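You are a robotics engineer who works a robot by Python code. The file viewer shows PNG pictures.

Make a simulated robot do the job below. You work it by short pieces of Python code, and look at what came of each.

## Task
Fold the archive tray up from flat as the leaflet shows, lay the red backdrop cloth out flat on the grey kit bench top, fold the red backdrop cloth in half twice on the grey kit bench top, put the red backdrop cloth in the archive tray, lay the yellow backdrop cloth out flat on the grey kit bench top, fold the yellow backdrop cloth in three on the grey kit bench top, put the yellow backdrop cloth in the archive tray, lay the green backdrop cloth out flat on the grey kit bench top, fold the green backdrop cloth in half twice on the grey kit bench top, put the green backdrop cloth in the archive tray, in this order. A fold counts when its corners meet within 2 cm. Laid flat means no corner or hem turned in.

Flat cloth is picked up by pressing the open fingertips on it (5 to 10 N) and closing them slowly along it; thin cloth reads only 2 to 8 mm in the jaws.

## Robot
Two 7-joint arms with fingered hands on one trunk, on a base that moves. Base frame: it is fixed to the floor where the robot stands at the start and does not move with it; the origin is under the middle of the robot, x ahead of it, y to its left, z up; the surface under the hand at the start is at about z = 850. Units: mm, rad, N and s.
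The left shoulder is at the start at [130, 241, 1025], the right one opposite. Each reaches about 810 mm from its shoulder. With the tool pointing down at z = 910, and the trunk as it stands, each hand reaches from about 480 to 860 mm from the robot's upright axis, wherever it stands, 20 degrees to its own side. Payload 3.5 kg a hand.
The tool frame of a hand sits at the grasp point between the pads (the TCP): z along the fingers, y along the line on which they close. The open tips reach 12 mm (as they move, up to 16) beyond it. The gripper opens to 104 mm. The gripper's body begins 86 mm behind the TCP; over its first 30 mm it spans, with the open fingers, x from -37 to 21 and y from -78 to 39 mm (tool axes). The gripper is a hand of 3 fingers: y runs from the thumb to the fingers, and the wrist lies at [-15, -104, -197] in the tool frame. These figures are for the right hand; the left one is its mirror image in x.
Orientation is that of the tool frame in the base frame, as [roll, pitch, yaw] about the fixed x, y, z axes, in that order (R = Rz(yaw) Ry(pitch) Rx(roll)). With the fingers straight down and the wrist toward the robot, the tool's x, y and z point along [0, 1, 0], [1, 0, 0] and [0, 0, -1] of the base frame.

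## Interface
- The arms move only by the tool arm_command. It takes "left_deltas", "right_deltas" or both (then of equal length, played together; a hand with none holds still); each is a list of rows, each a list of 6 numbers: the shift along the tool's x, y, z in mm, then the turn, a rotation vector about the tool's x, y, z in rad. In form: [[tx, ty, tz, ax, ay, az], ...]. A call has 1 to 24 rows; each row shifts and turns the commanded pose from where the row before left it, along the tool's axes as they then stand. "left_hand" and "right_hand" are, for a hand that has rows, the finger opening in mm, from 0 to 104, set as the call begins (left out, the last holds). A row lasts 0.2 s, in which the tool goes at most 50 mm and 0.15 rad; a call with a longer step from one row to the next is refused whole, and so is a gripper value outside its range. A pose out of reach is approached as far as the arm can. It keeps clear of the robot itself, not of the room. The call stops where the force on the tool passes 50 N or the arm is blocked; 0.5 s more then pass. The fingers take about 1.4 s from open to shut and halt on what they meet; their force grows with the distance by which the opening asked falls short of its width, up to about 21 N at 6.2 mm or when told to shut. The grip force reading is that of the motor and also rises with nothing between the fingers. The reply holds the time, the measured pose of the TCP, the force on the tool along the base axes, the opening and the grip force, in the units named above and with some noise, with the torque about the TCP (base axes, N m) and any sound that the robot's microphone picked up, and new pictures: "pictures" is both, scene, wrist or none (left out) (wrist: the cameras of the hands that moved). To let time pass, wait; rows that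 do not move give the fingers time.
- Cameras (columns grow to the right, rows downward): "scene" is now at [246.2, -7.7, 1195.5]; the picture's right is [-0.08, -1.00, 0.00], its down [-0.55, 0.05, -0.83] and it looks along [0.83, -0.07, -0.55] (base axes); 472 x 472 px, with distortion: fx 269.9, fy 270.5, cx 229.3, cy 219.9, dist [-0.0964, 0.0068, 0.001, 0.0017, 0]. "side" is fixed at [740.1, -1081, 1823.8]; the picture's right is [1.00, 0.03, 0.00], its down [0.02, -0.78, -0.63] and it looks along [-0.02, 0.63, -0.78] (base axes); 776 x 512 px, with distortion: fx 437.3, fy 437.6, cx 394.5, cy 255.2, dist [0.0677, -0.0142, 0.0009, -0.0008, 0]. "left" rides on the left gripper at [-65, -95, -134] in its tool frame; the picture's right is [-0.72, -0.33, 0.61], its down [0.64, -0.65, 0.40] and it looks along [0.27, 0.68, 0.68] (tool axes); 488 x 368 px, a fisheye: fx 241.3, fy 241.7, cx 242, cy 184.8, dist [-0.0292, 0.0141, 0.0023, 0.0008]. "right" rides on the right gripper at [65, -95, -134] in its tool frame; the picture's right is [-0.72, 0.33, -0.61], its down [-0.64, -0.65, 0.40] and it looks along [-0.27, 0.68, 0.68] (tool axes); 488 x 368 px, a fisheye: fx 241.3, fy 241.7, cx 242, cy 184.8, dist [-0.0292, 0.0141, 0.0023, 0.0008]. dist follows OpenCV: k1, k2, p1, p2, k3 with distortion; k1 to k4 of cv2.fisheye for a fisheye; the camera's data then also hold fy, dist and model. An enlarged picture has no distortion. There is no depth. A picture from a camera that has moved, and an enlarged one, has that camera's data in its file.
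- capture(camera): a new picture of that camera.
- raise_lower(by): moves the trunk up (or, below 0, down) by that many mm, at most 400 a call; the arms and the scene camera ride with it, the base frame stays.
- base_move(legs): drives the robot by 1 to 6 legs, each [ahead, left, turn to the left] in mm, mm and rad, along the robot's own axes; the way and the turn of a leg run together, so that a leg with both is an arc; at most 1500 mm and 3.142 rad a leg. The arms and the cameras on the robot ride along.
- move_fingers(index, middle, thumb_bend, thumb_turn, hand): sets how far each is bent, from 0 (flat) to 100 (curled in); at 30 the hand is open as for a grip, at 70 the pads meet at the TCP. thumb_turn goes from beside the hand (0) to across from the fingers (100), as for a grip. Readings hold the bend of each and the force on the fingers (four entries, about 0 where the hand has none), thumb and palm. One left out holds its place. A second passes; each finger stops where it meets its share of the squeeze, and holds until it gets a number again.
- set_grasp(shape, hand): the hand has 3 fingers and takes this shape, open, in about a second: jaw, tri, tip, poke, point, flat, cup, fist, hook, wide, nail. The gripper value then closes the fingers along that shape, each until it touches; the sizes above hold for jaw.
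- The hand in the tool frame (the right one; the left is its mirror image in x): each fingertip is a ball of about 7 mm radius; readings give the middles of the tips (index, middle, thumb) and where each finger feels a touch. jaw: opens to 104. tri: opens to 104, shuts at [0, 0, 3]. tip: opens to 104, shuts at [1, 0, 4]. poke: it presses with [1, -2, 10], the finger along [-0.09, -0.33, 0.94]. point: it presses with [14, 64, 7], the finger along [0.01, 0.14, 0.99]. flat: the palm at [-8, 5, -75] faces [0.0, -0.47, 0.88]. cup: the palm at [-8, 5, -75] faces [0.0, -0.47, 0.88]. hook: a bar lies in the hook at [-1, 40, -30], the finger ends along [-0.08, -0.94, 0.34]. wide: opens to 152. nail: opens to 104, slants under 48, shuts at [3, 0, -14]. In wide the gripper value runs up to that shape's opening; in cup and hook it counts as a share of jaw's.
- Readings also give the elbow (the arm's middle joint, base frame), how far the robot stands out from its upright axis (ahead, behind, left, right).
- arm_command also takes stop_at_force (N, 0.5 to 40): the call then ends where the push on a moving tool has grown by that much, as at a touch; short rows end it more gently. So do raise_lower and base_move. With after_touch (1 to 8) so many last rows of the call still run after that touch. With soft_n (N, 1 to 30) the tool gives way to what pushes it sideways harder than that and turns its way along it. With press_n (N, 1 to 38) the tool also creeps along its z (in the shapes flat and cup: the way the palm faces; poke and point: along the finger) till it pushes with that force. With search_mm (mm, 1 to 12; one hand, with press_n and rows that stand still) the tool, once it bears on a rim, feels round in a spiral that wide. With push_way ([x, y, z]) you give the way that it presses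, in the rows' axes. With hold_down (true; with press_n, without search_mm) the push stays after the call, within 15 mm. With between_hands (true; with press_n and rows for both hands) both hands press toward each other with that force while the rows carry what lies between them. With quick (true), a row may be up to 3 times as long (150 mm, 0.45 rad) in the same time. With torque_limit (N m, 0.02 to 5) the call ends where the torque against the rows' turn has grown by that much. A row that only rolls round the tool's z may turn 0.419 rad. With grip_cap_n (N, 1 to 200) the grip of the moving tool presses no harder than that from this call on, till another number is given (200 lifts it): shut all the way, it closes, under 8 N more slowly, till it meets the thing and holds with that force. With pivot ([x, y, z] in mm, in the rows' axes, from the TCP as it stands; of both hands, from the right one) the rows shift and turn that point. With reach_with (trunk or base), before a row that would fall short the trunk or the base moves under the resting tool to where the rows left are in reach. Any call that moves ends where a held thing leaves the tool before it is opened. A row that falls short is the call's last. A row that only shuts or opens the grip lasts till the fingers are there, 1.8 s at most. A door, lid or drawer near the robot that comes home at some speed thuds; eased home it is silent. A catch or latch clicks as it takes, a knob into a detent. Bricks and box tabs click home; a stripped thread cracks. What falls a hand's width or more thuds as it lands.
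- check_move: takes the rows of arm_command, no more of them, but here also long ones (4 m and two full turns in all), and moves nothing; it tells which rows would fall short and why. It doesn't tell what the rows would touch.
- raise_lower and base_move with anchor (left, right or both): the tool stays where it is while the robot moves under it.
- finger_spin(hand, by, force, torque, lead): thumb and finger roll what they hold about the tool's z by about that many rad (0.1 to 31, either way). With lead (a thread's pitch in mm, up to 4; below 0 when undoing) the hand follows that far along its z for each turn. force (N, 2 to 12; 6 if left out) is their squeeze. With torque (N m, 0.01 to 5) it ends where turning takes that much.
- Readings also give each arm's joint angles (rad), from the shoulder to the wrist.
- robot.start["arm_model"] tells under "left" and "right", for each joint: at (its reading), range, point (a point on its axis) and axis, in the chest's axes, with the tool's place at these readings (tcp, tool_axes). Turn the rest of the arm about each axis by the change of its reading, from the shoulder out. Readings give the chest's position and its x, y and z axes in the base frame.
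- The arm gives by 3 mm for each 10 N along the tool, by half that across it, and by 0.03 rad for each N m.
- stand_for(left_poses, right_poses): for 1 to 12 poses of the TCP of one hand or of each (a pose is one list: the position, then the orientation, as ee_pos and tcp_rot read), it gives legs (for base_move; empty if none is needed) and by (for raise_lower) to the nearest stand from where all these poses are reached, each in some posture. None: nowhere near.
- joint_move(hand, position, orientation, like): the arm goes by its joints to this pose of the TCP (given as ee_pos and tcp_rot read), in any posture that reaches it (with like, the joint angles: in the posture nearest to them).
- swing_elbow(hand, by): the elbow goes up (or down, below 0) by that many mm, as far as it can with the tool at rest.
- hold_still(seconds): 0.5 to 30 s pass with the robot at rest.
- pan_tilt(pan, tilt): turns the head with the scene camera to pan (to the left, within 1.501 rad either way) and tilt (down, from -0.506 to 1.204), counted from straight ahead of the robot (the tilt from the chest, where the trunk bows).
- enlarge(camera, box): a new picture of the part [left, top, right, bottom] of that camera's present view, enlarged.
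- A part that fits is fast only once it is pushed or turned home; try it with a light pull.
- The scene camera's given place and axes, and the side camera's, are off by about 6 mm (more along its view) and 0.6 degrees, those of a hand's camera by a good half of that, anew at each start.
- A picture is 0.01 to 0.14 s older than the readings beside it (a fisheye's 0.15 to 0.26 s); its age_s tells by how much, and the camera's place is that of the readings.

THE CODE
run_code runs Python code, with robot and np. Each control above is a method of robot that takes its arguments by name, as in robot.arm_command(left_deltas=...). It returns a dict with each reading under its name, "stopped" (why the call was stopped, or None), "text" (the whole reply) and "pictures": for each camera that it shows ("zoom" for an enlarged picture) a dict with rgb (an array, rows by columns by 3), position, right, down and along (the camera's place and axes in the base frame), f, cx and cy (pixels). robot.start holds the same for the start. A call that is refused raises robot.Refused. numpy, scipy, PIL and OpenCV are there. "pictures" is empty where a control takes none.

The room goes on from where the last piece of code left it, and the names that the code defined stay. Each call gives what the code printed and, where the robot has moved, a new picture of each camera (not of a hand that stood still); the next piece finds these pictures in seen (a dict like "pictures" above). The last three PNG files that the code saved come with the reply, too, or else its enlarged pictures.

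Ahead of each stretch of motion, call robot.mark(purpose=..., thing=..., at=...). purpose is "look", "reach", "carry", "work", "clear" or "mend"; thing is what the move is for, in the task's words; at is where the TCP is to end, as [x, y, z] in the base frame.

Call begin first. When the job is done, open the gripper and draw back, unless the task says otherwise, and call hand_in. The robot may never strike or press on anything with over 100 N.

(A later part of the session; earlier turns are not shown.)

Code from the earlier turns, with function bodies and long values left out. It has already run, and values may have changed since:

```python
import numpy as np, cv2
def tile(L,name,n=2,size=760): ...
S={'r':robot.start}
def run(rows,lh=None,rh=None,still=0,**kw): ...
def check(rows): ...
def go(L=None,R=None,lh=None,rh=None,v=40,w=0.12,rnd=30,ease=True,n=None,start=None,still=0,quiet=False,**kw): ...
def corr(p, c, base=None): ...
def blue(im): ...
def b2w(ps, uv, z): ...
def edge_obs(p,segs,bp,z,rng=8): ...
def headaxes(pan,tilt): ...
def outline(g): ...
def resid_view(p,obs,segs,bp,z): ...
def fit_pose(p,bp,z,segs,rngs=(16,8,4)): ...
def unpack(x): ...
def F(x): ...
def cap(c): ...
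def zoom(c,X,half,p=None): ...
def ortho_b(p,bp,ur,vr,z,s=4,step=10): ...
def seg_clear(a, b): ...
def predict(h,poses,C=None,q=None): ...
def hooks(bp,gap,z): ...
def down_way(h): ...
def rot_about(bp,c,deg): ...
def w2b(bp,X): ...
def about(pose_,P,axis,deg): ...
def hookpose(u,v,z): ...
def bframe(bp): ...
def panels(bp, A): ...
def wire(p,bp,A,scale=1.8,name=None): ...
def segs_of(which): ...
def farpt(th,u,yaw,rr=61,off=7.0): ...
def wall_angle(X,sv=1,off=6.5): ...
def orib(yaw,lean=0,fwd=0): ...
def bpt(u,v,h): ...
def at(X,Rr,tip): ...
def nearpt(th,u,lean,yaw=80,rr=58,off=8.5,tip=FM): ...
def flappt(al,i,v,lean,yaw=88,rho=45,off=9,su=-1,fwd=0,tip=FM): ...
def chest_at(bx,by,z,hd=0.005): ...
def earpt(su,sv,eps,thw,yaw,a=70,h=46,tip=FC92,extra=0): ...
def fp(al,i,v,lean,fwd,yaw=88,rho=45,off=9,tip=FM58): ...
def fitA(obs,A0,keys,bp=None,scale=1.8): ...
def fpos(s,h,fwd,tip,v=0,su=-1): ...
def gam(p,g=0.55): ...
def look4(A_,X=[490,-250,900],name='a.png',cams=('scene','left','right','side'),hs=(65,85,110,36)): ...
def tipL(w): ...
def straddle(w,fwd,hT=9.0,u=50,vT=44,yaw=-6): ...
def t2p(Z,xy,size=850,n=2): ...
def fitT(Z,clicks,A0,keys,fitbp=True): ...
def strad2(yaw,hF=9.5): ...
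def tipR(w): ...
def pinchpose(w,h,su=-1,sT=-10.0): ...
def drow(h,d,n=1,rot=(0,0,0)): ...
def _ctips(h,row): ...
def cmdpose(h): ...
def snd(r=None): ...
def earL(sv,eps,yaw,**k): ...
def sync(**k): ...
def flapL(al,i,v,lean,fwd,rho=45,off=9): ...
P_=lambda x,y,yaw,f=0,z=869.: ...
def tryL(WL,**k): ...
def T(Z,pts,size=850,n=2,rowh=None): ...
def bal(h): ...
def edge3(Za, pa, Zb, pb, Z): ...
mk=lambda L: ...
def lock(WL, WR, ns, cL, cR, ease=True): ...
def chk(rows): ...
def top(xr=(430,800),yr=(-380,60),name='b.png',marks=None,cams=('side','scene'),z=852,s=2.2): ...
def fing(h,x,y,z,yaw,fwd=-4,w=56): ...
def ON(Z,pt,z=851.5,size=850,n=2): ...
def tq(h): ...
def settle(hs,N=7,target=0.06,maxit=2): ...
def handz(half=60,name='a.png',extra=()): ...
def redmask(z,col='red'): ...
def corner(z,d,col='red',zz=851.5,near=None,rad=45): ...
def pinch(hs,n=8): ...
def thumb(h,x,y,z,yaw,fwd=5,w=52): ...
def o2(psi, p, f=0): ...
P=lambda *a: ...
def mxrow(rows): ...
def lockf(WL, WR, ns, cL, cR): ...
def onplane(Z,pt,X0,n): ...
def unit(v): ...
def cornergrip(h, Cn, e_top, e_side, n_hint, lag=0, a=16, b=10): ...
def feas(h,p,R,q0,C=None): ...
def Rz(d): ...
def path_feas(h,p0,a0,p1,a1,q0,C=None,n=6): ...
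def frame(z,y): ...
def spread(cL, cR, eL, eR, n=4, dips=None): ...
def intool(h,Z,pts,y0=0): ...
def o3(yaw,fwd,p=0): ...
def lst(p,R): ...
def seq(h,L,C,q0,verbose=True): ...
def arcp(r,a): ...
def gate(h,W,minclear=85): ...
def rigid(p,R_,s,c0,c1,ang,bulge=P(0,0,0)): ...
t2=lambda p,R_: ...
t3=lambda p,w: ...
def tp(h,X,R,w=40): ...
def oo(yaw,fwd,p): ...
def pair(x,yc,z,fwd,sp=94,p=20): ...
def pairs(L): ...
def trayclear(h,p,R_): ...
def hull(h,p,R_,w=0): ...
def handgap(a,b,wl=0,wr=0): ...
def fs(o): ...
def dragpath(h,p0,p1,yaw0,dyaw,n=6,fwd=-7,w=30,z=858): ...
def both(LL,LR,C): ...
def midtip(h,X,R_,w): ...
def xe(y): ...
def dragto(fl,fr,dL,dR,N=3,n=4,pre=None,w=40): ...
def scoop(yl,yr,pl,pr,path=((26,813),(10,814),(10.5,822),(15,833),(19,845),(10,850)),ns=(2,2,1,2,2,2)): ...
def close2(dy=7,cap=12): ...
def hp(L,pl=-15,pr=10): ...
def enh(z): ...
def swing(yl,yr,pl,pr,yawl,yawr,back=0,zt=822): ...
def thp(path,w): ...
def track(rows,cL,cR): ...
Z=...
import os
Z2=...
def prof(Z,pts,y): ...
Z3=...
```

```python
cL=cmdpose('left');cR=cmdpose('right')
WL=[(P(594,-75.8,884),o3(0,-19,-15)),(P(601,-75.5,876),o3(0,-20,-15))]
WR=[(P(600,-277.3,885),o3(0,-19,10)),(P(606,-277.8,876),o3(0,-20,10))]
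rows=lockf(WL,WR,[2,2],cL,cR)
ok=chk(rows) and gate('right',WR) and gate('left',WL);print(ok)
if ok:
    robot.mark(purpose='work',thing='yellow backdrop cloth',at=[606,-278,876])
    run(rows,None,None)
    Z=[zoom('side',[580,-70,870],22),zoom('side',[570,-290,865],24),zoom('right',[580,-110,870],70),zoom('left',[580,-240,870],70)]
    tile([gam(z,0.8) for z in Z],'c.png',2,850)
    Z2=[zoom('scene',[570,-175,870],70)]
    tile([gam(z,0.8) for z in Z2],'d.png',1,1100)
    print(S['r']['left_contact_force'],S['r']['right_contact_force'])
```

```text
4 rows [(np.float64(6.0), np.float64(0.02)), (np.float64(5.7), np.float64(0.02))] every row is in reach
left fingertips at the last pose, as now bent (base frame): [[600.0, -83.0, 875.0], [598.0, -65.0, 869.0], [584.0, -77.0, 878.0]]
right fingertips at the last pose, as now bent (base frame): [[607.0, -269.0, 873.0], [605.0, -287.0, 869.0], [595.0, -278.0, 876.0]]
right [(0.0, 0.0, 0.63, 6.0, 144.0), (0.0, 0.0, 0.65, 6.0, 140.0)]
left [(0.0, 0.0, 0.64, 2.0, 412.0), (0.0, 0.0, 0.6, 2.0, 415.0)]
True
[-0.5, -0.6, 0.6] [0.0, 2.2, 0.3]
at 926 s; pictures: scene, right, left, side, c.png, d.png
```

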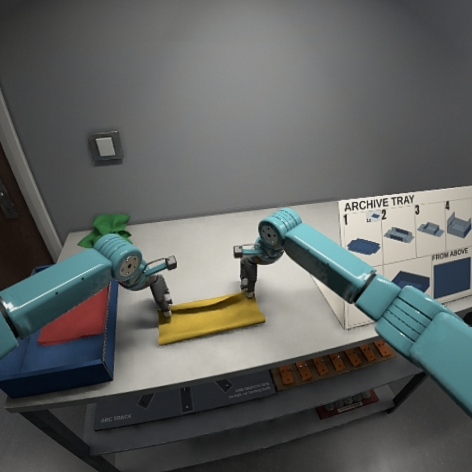

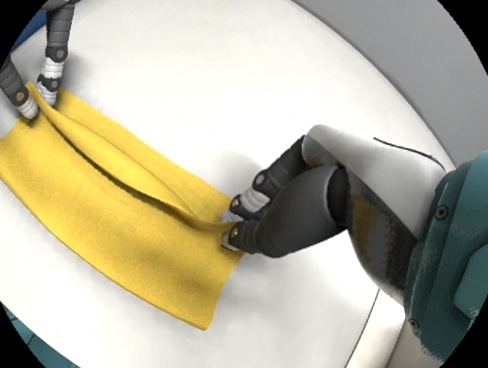

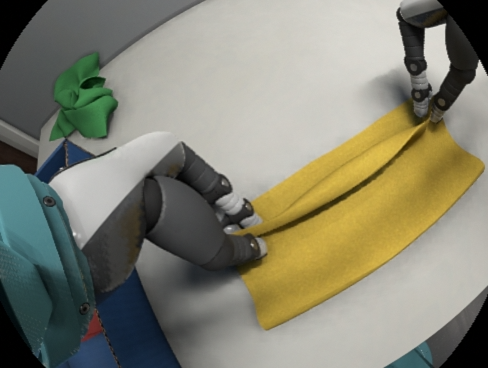

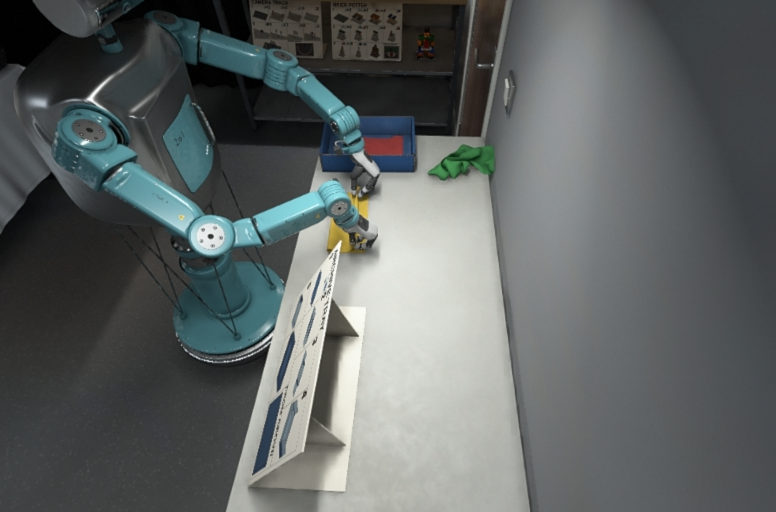

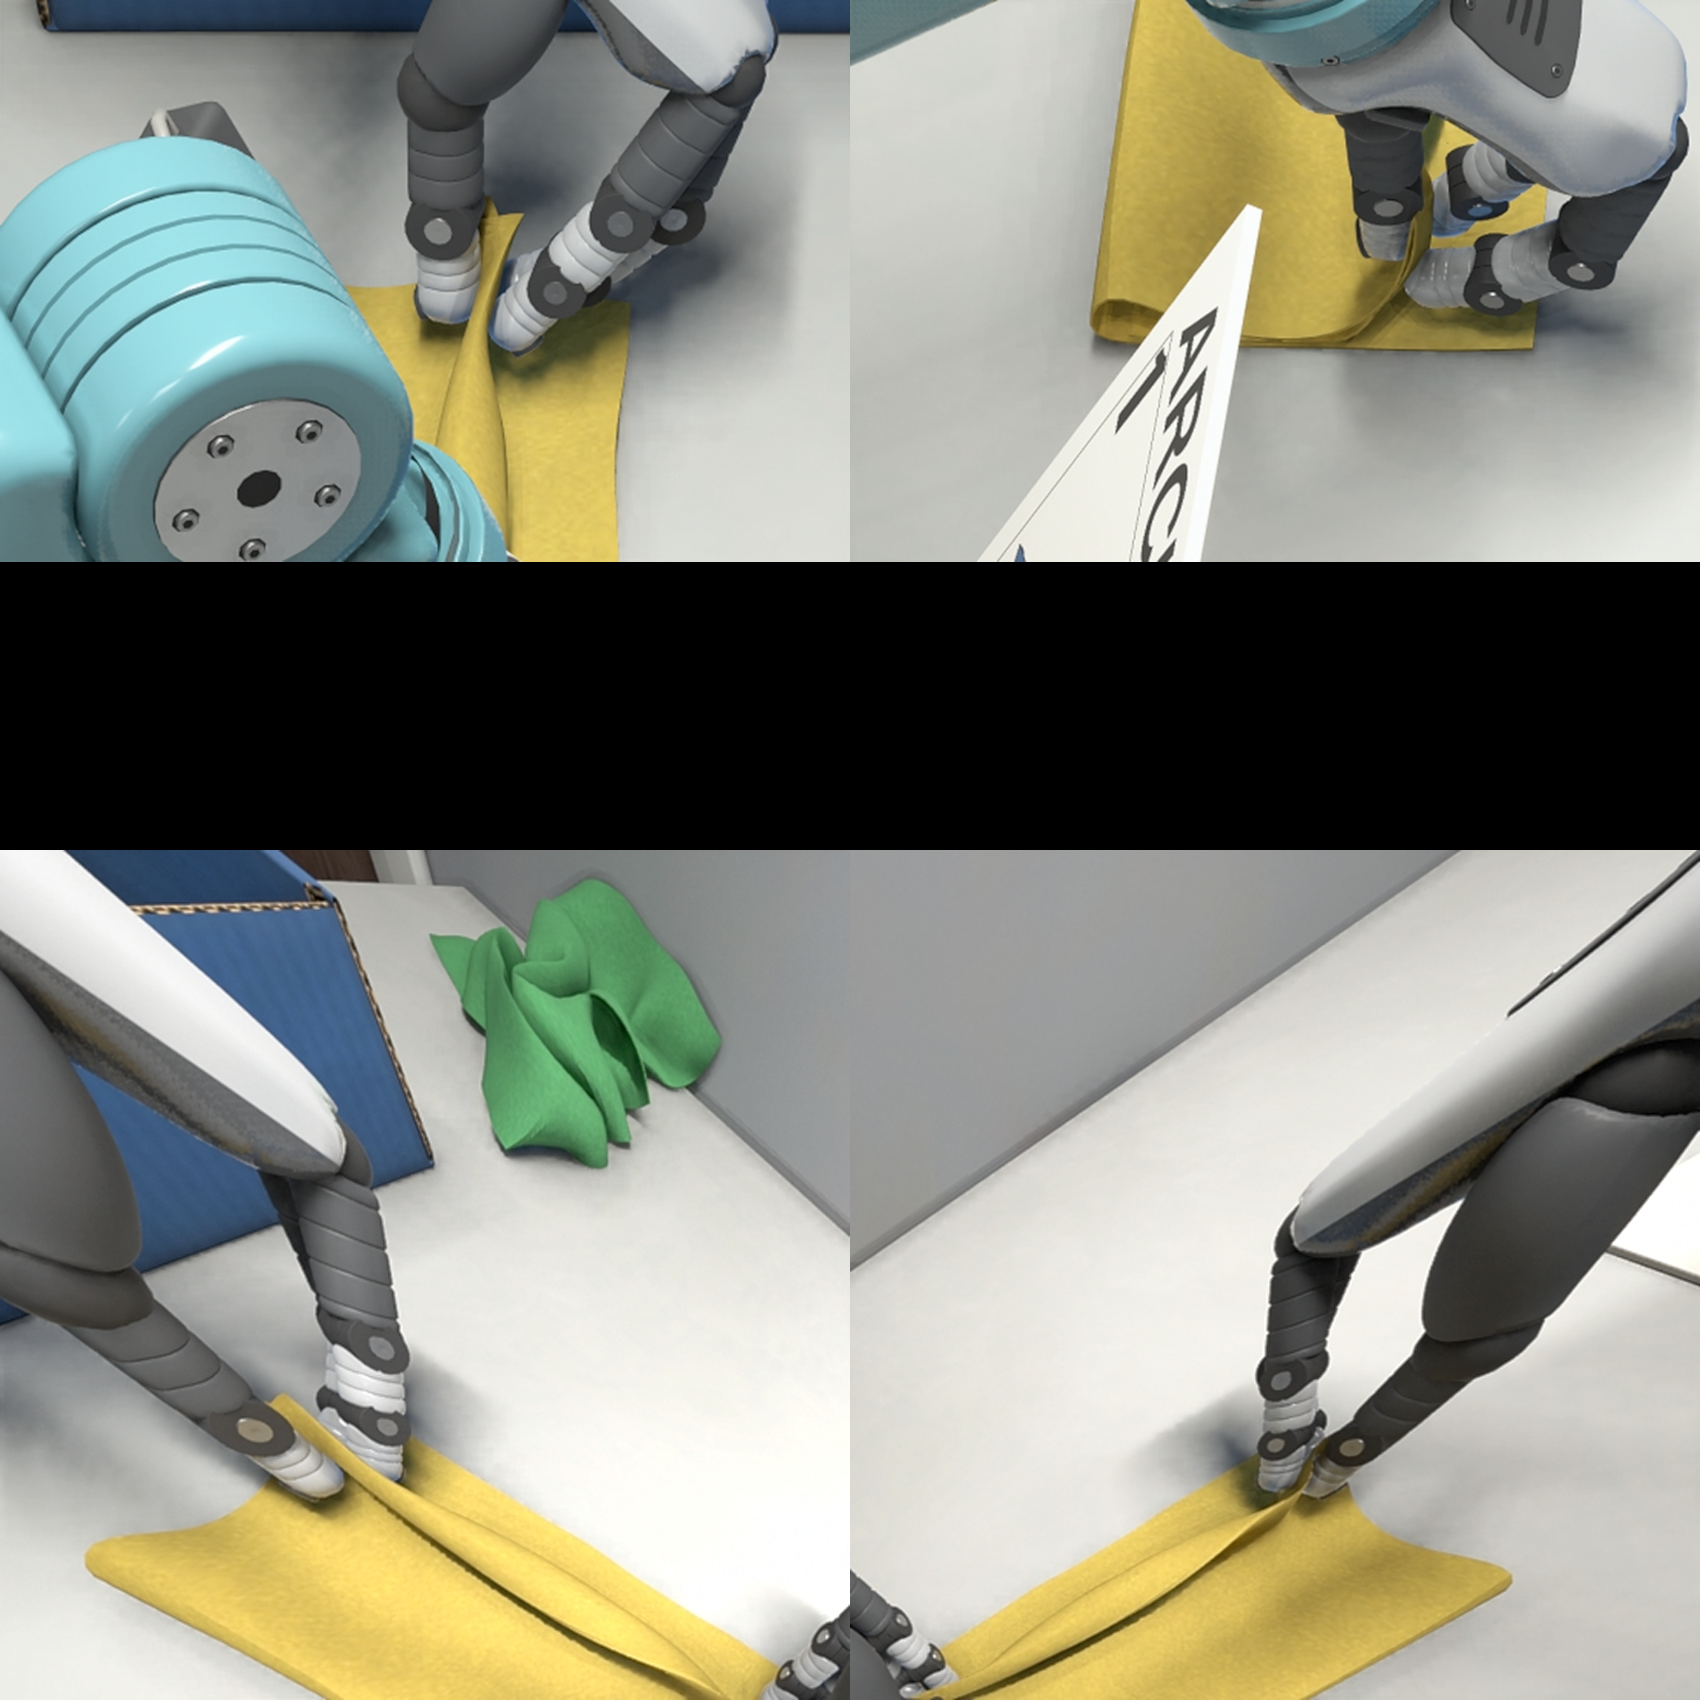

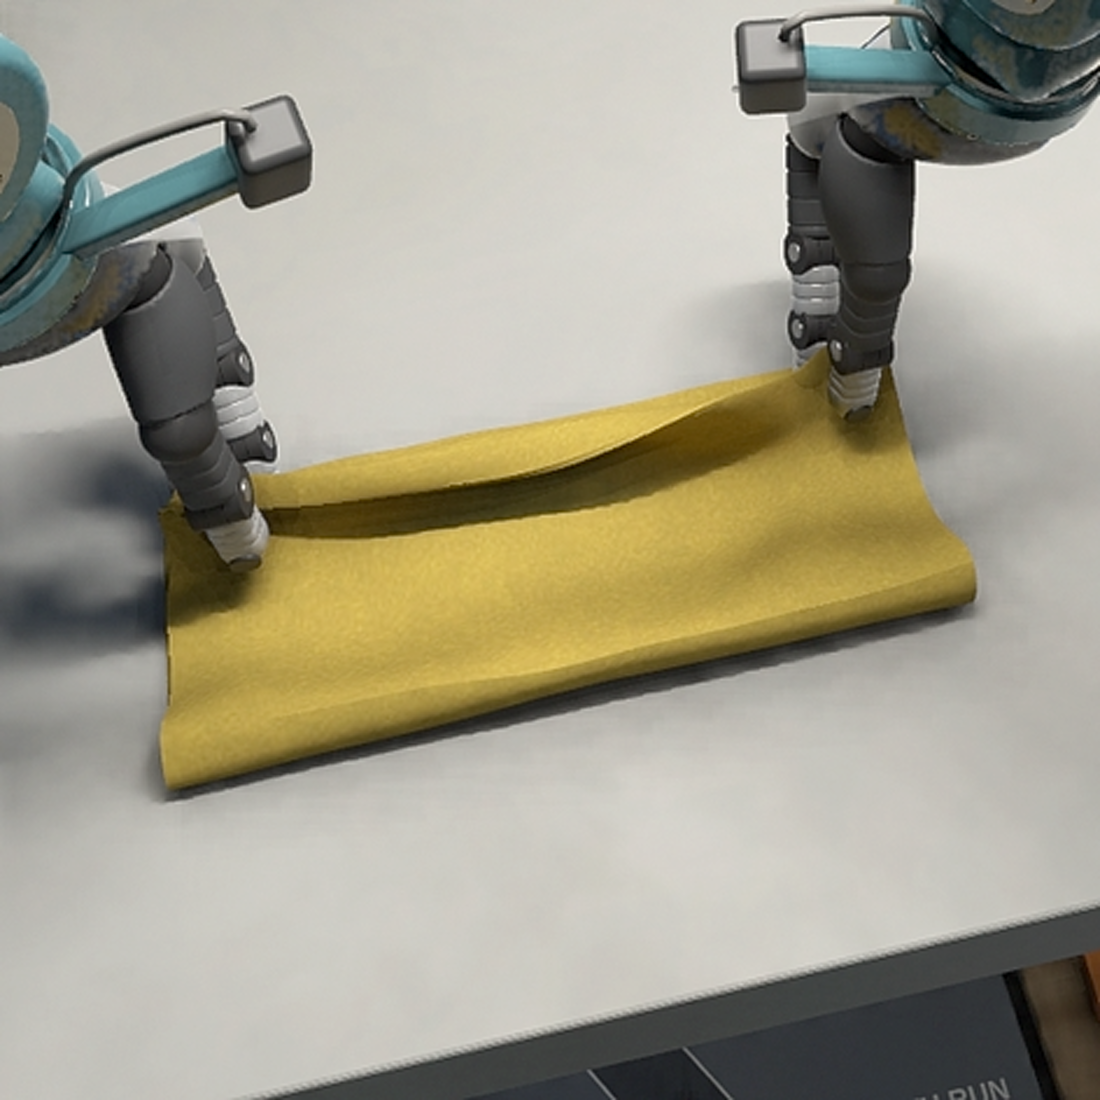

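```python
prof(Z,[(1533,349),(1350,346),(1130,345),(1102,340),(1092,322),(1102,304),(1130,303),(1200,322),(1250,338),(1300,340),(1350,333),(1385,305),(1415,255),(1428,200),(1428,175)],-296)
Z3=[zoom('side',[545,-296,860],10),zoom('side',[600,-290,885],12),zoom('left',[600,-280,890],18),zoom('scene',[600,-280,885],18)]
tile([gam(z,0.7) for z in Z3],'a.png',2,850)
```

```text
[[631.6, -296.0, 851.8], [586.8, -296.0, 851.5], [532.6, -296.0, 850.1], [525.9, -296.0, 851.8], [524.3, -296.0, 858.8], [527.6, -296.0, 865.8], [534.5, -296.0, 866.4], [550.8, -296.0, 859.6], [562.4, -296.0, 853.8], [574.7, -296.0, 853.4], [587.2, -296.0, 856.5], [596.6, -296.0, 867.6], [605.3, -296.0, 886.7], [609.9, -296.0, 907.1], [610.5, -296.0, 916.1]] 249.0
at 926 s; pictures: a.png
```

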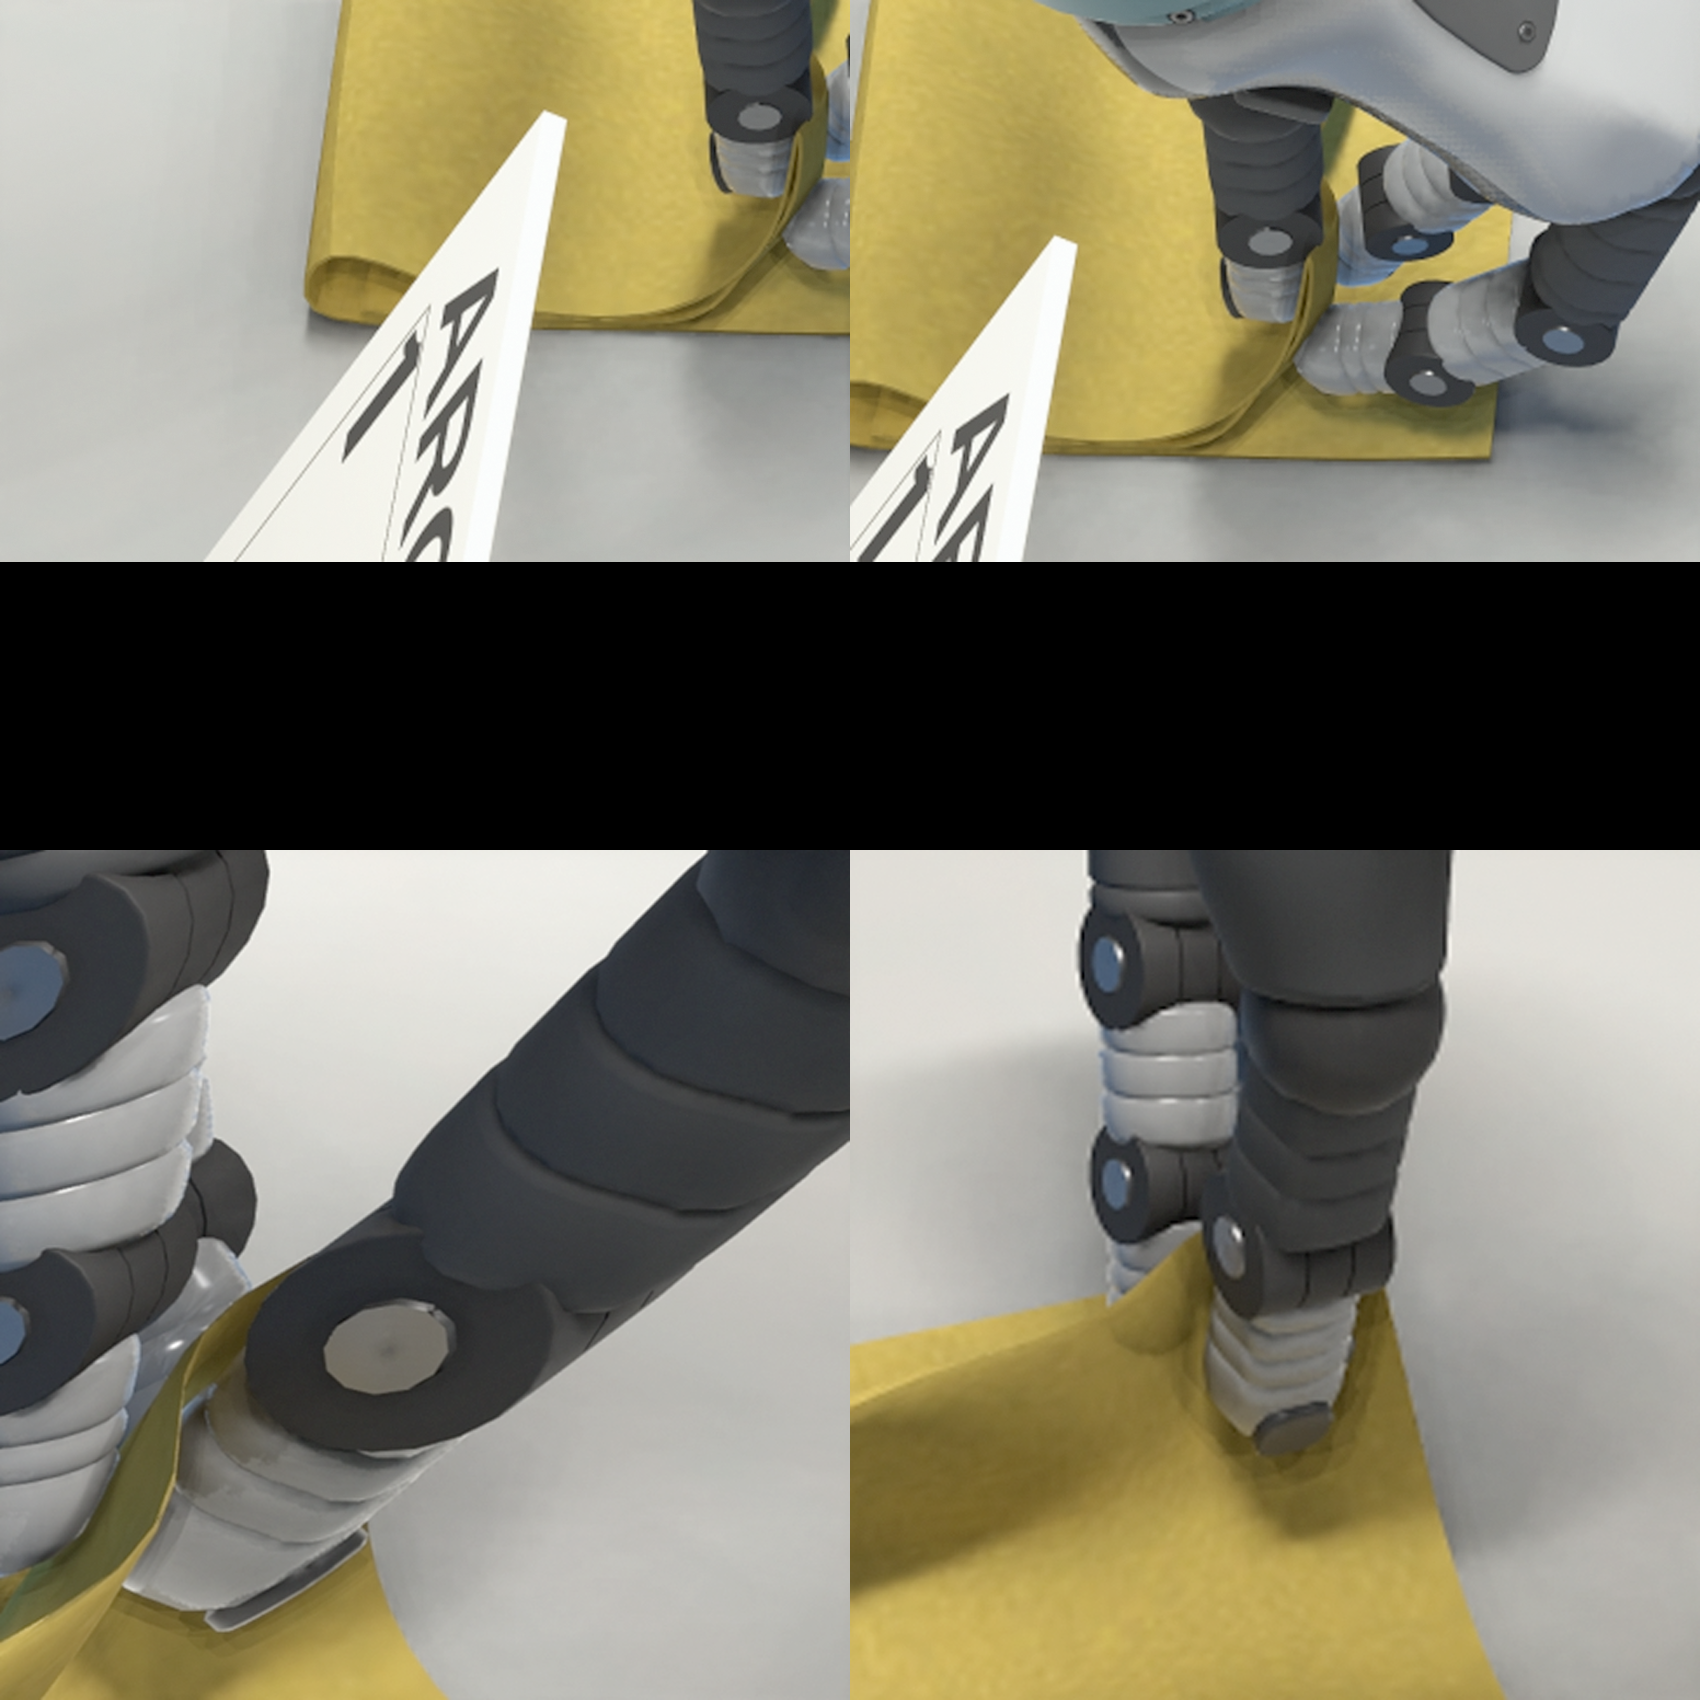

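```python
cL=cmdpose('left');cR=cmdpose('right')
WL=[(P(607,-75.8,876),o3(0,-20,-15))];WR=[(P(612,-277.5,876),o3(0,-20,10))]
rows=lockf(WL,WR,[2],cL,cR)
robot.mark(purpose='work',thing='yellow backdrop cloth',at=[612,-278,876])
run(rows,None,None)
tr=track(rows,cL,cR);cL=tr['left'][-1];cR=tr['right'][-1]
WL=[(P(615,-75.8,884),o3(0,-19,-15))]
rows=lockf(WL,None,[4],cL,cR)
robot.mark(purpose='clear',thing='yellow backdrop cloth',at=[615,-76,884])
run(rows,44,None)
Z=[zoom('side',[580,-70,870],22),zoom('side',[570,-290,865],24),zoom('right',[580,-110,870],70),zoom('scene',[570,-175,870],70)]
tile([gam(z,0.8) for z in Z],'c.png',2,850)
print(S['r']['left_contact_force'],S['r']['right_contact_force'],S['r']['left_width'])
```

```text
[-0.5, -0.4, -0.1] [0.6, -0.9, -0.4] 42.4
at 928 s; pictures: scene, right, left, side, c.png
```

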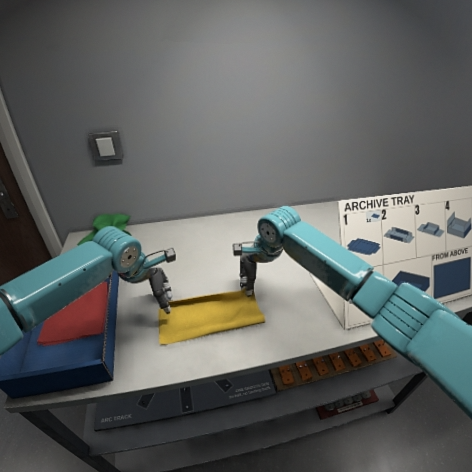

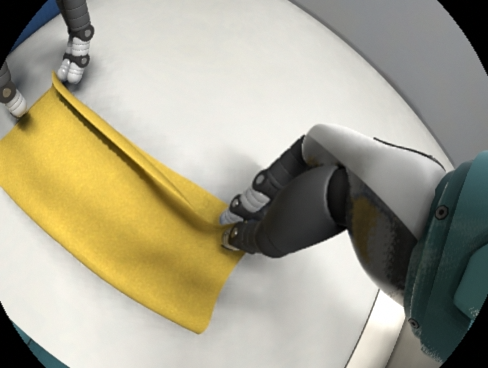

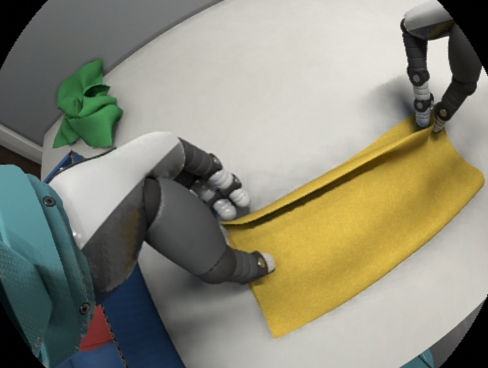

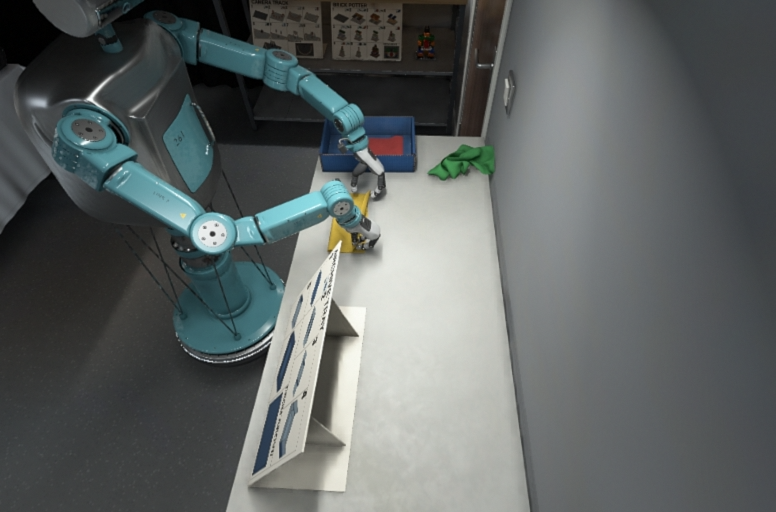

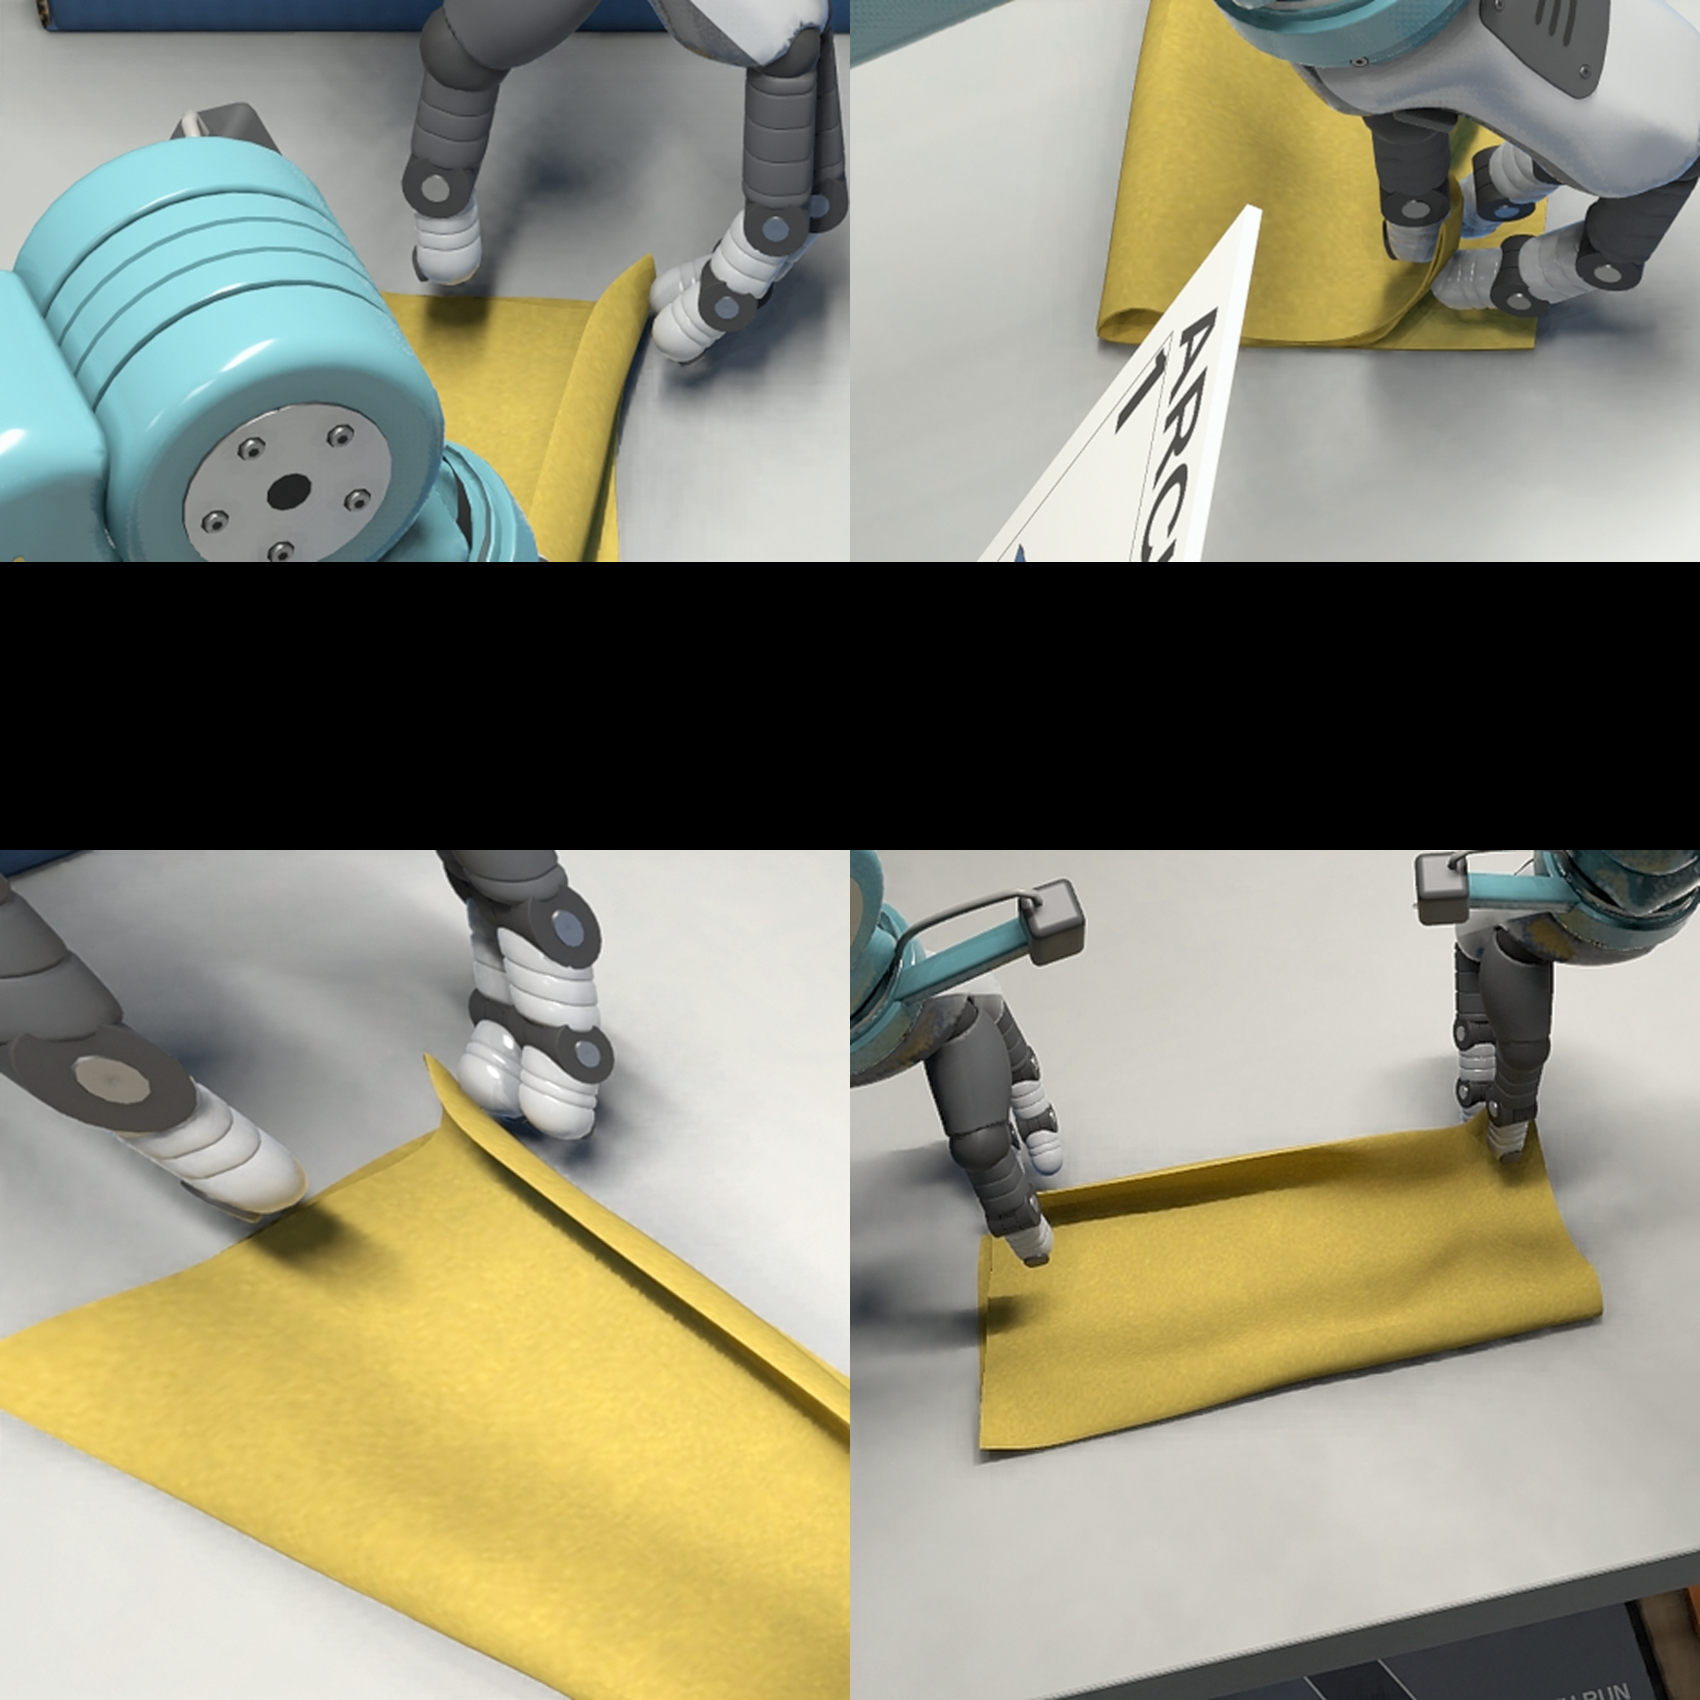

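```python
cL=cmdpose('left');cR=cmdpose('right')
WR=[(cR[0]+P(17,0,8),o3(0,-19,10)),(cR[0]+P(29,0,22),o3(0,-14,10)),(cR[0]+P(20,4,46),o3(0,-8,10))]
WL=[(cL[0]+P(17,0,5),o3(0,-18,-15)),(cL[0]+P(26,0,17),o3(0,-14,-15)),(cL[0]+P(15,-4,38),o3(0,-8,-15))]
rows=lockf(WL,WR,[4,2,2],cL,cR)
ok=chk(rows) and gate('right',WR);print(ok)
if ok:
    robot.mark(purpose='clear',thing='yellow backdrop cloth',at=[632,-274,922])
    run(rows,44,44)
    Z=[zoom('side',[580,-70,855],24),zoom('side',[580,-290,855],24),zoom('right',[590,-110,855],70),zoom('scene',[570,-175,855],70)]
    tile([gam(z,0.8) for z in Z],'c.png',2,850)
    top((480,690),(-330,-20),s=3)
```

```text
8 rows [(np.float64(14.6), np.float64(0.057)), (np.float64(15.4), np.float64(0.055))] every row is in reach
left fingertips at the last pose, as now bent (base frame): [[658.0, -87.0, 916.0], [658.0, -70.0, 911.0], [600.0, -81.0, 923.0]]
right fingertips at the last pose, as now bent (base frame): [[634.0, -265.0, 920.0], [633.0, -283.0, 915.0], [622.0, -274.0, 920.0]]
right [(0.0, 0.0, 0.68, 6.0, 138.0), (0.0, 0.0, 0.72, 6.0, 140.0), (0.0, 0.0, 0.71, 6.0, 154.0)]
True
at 930 s; pictures: scene, right, left, side, c.png, b.png
```

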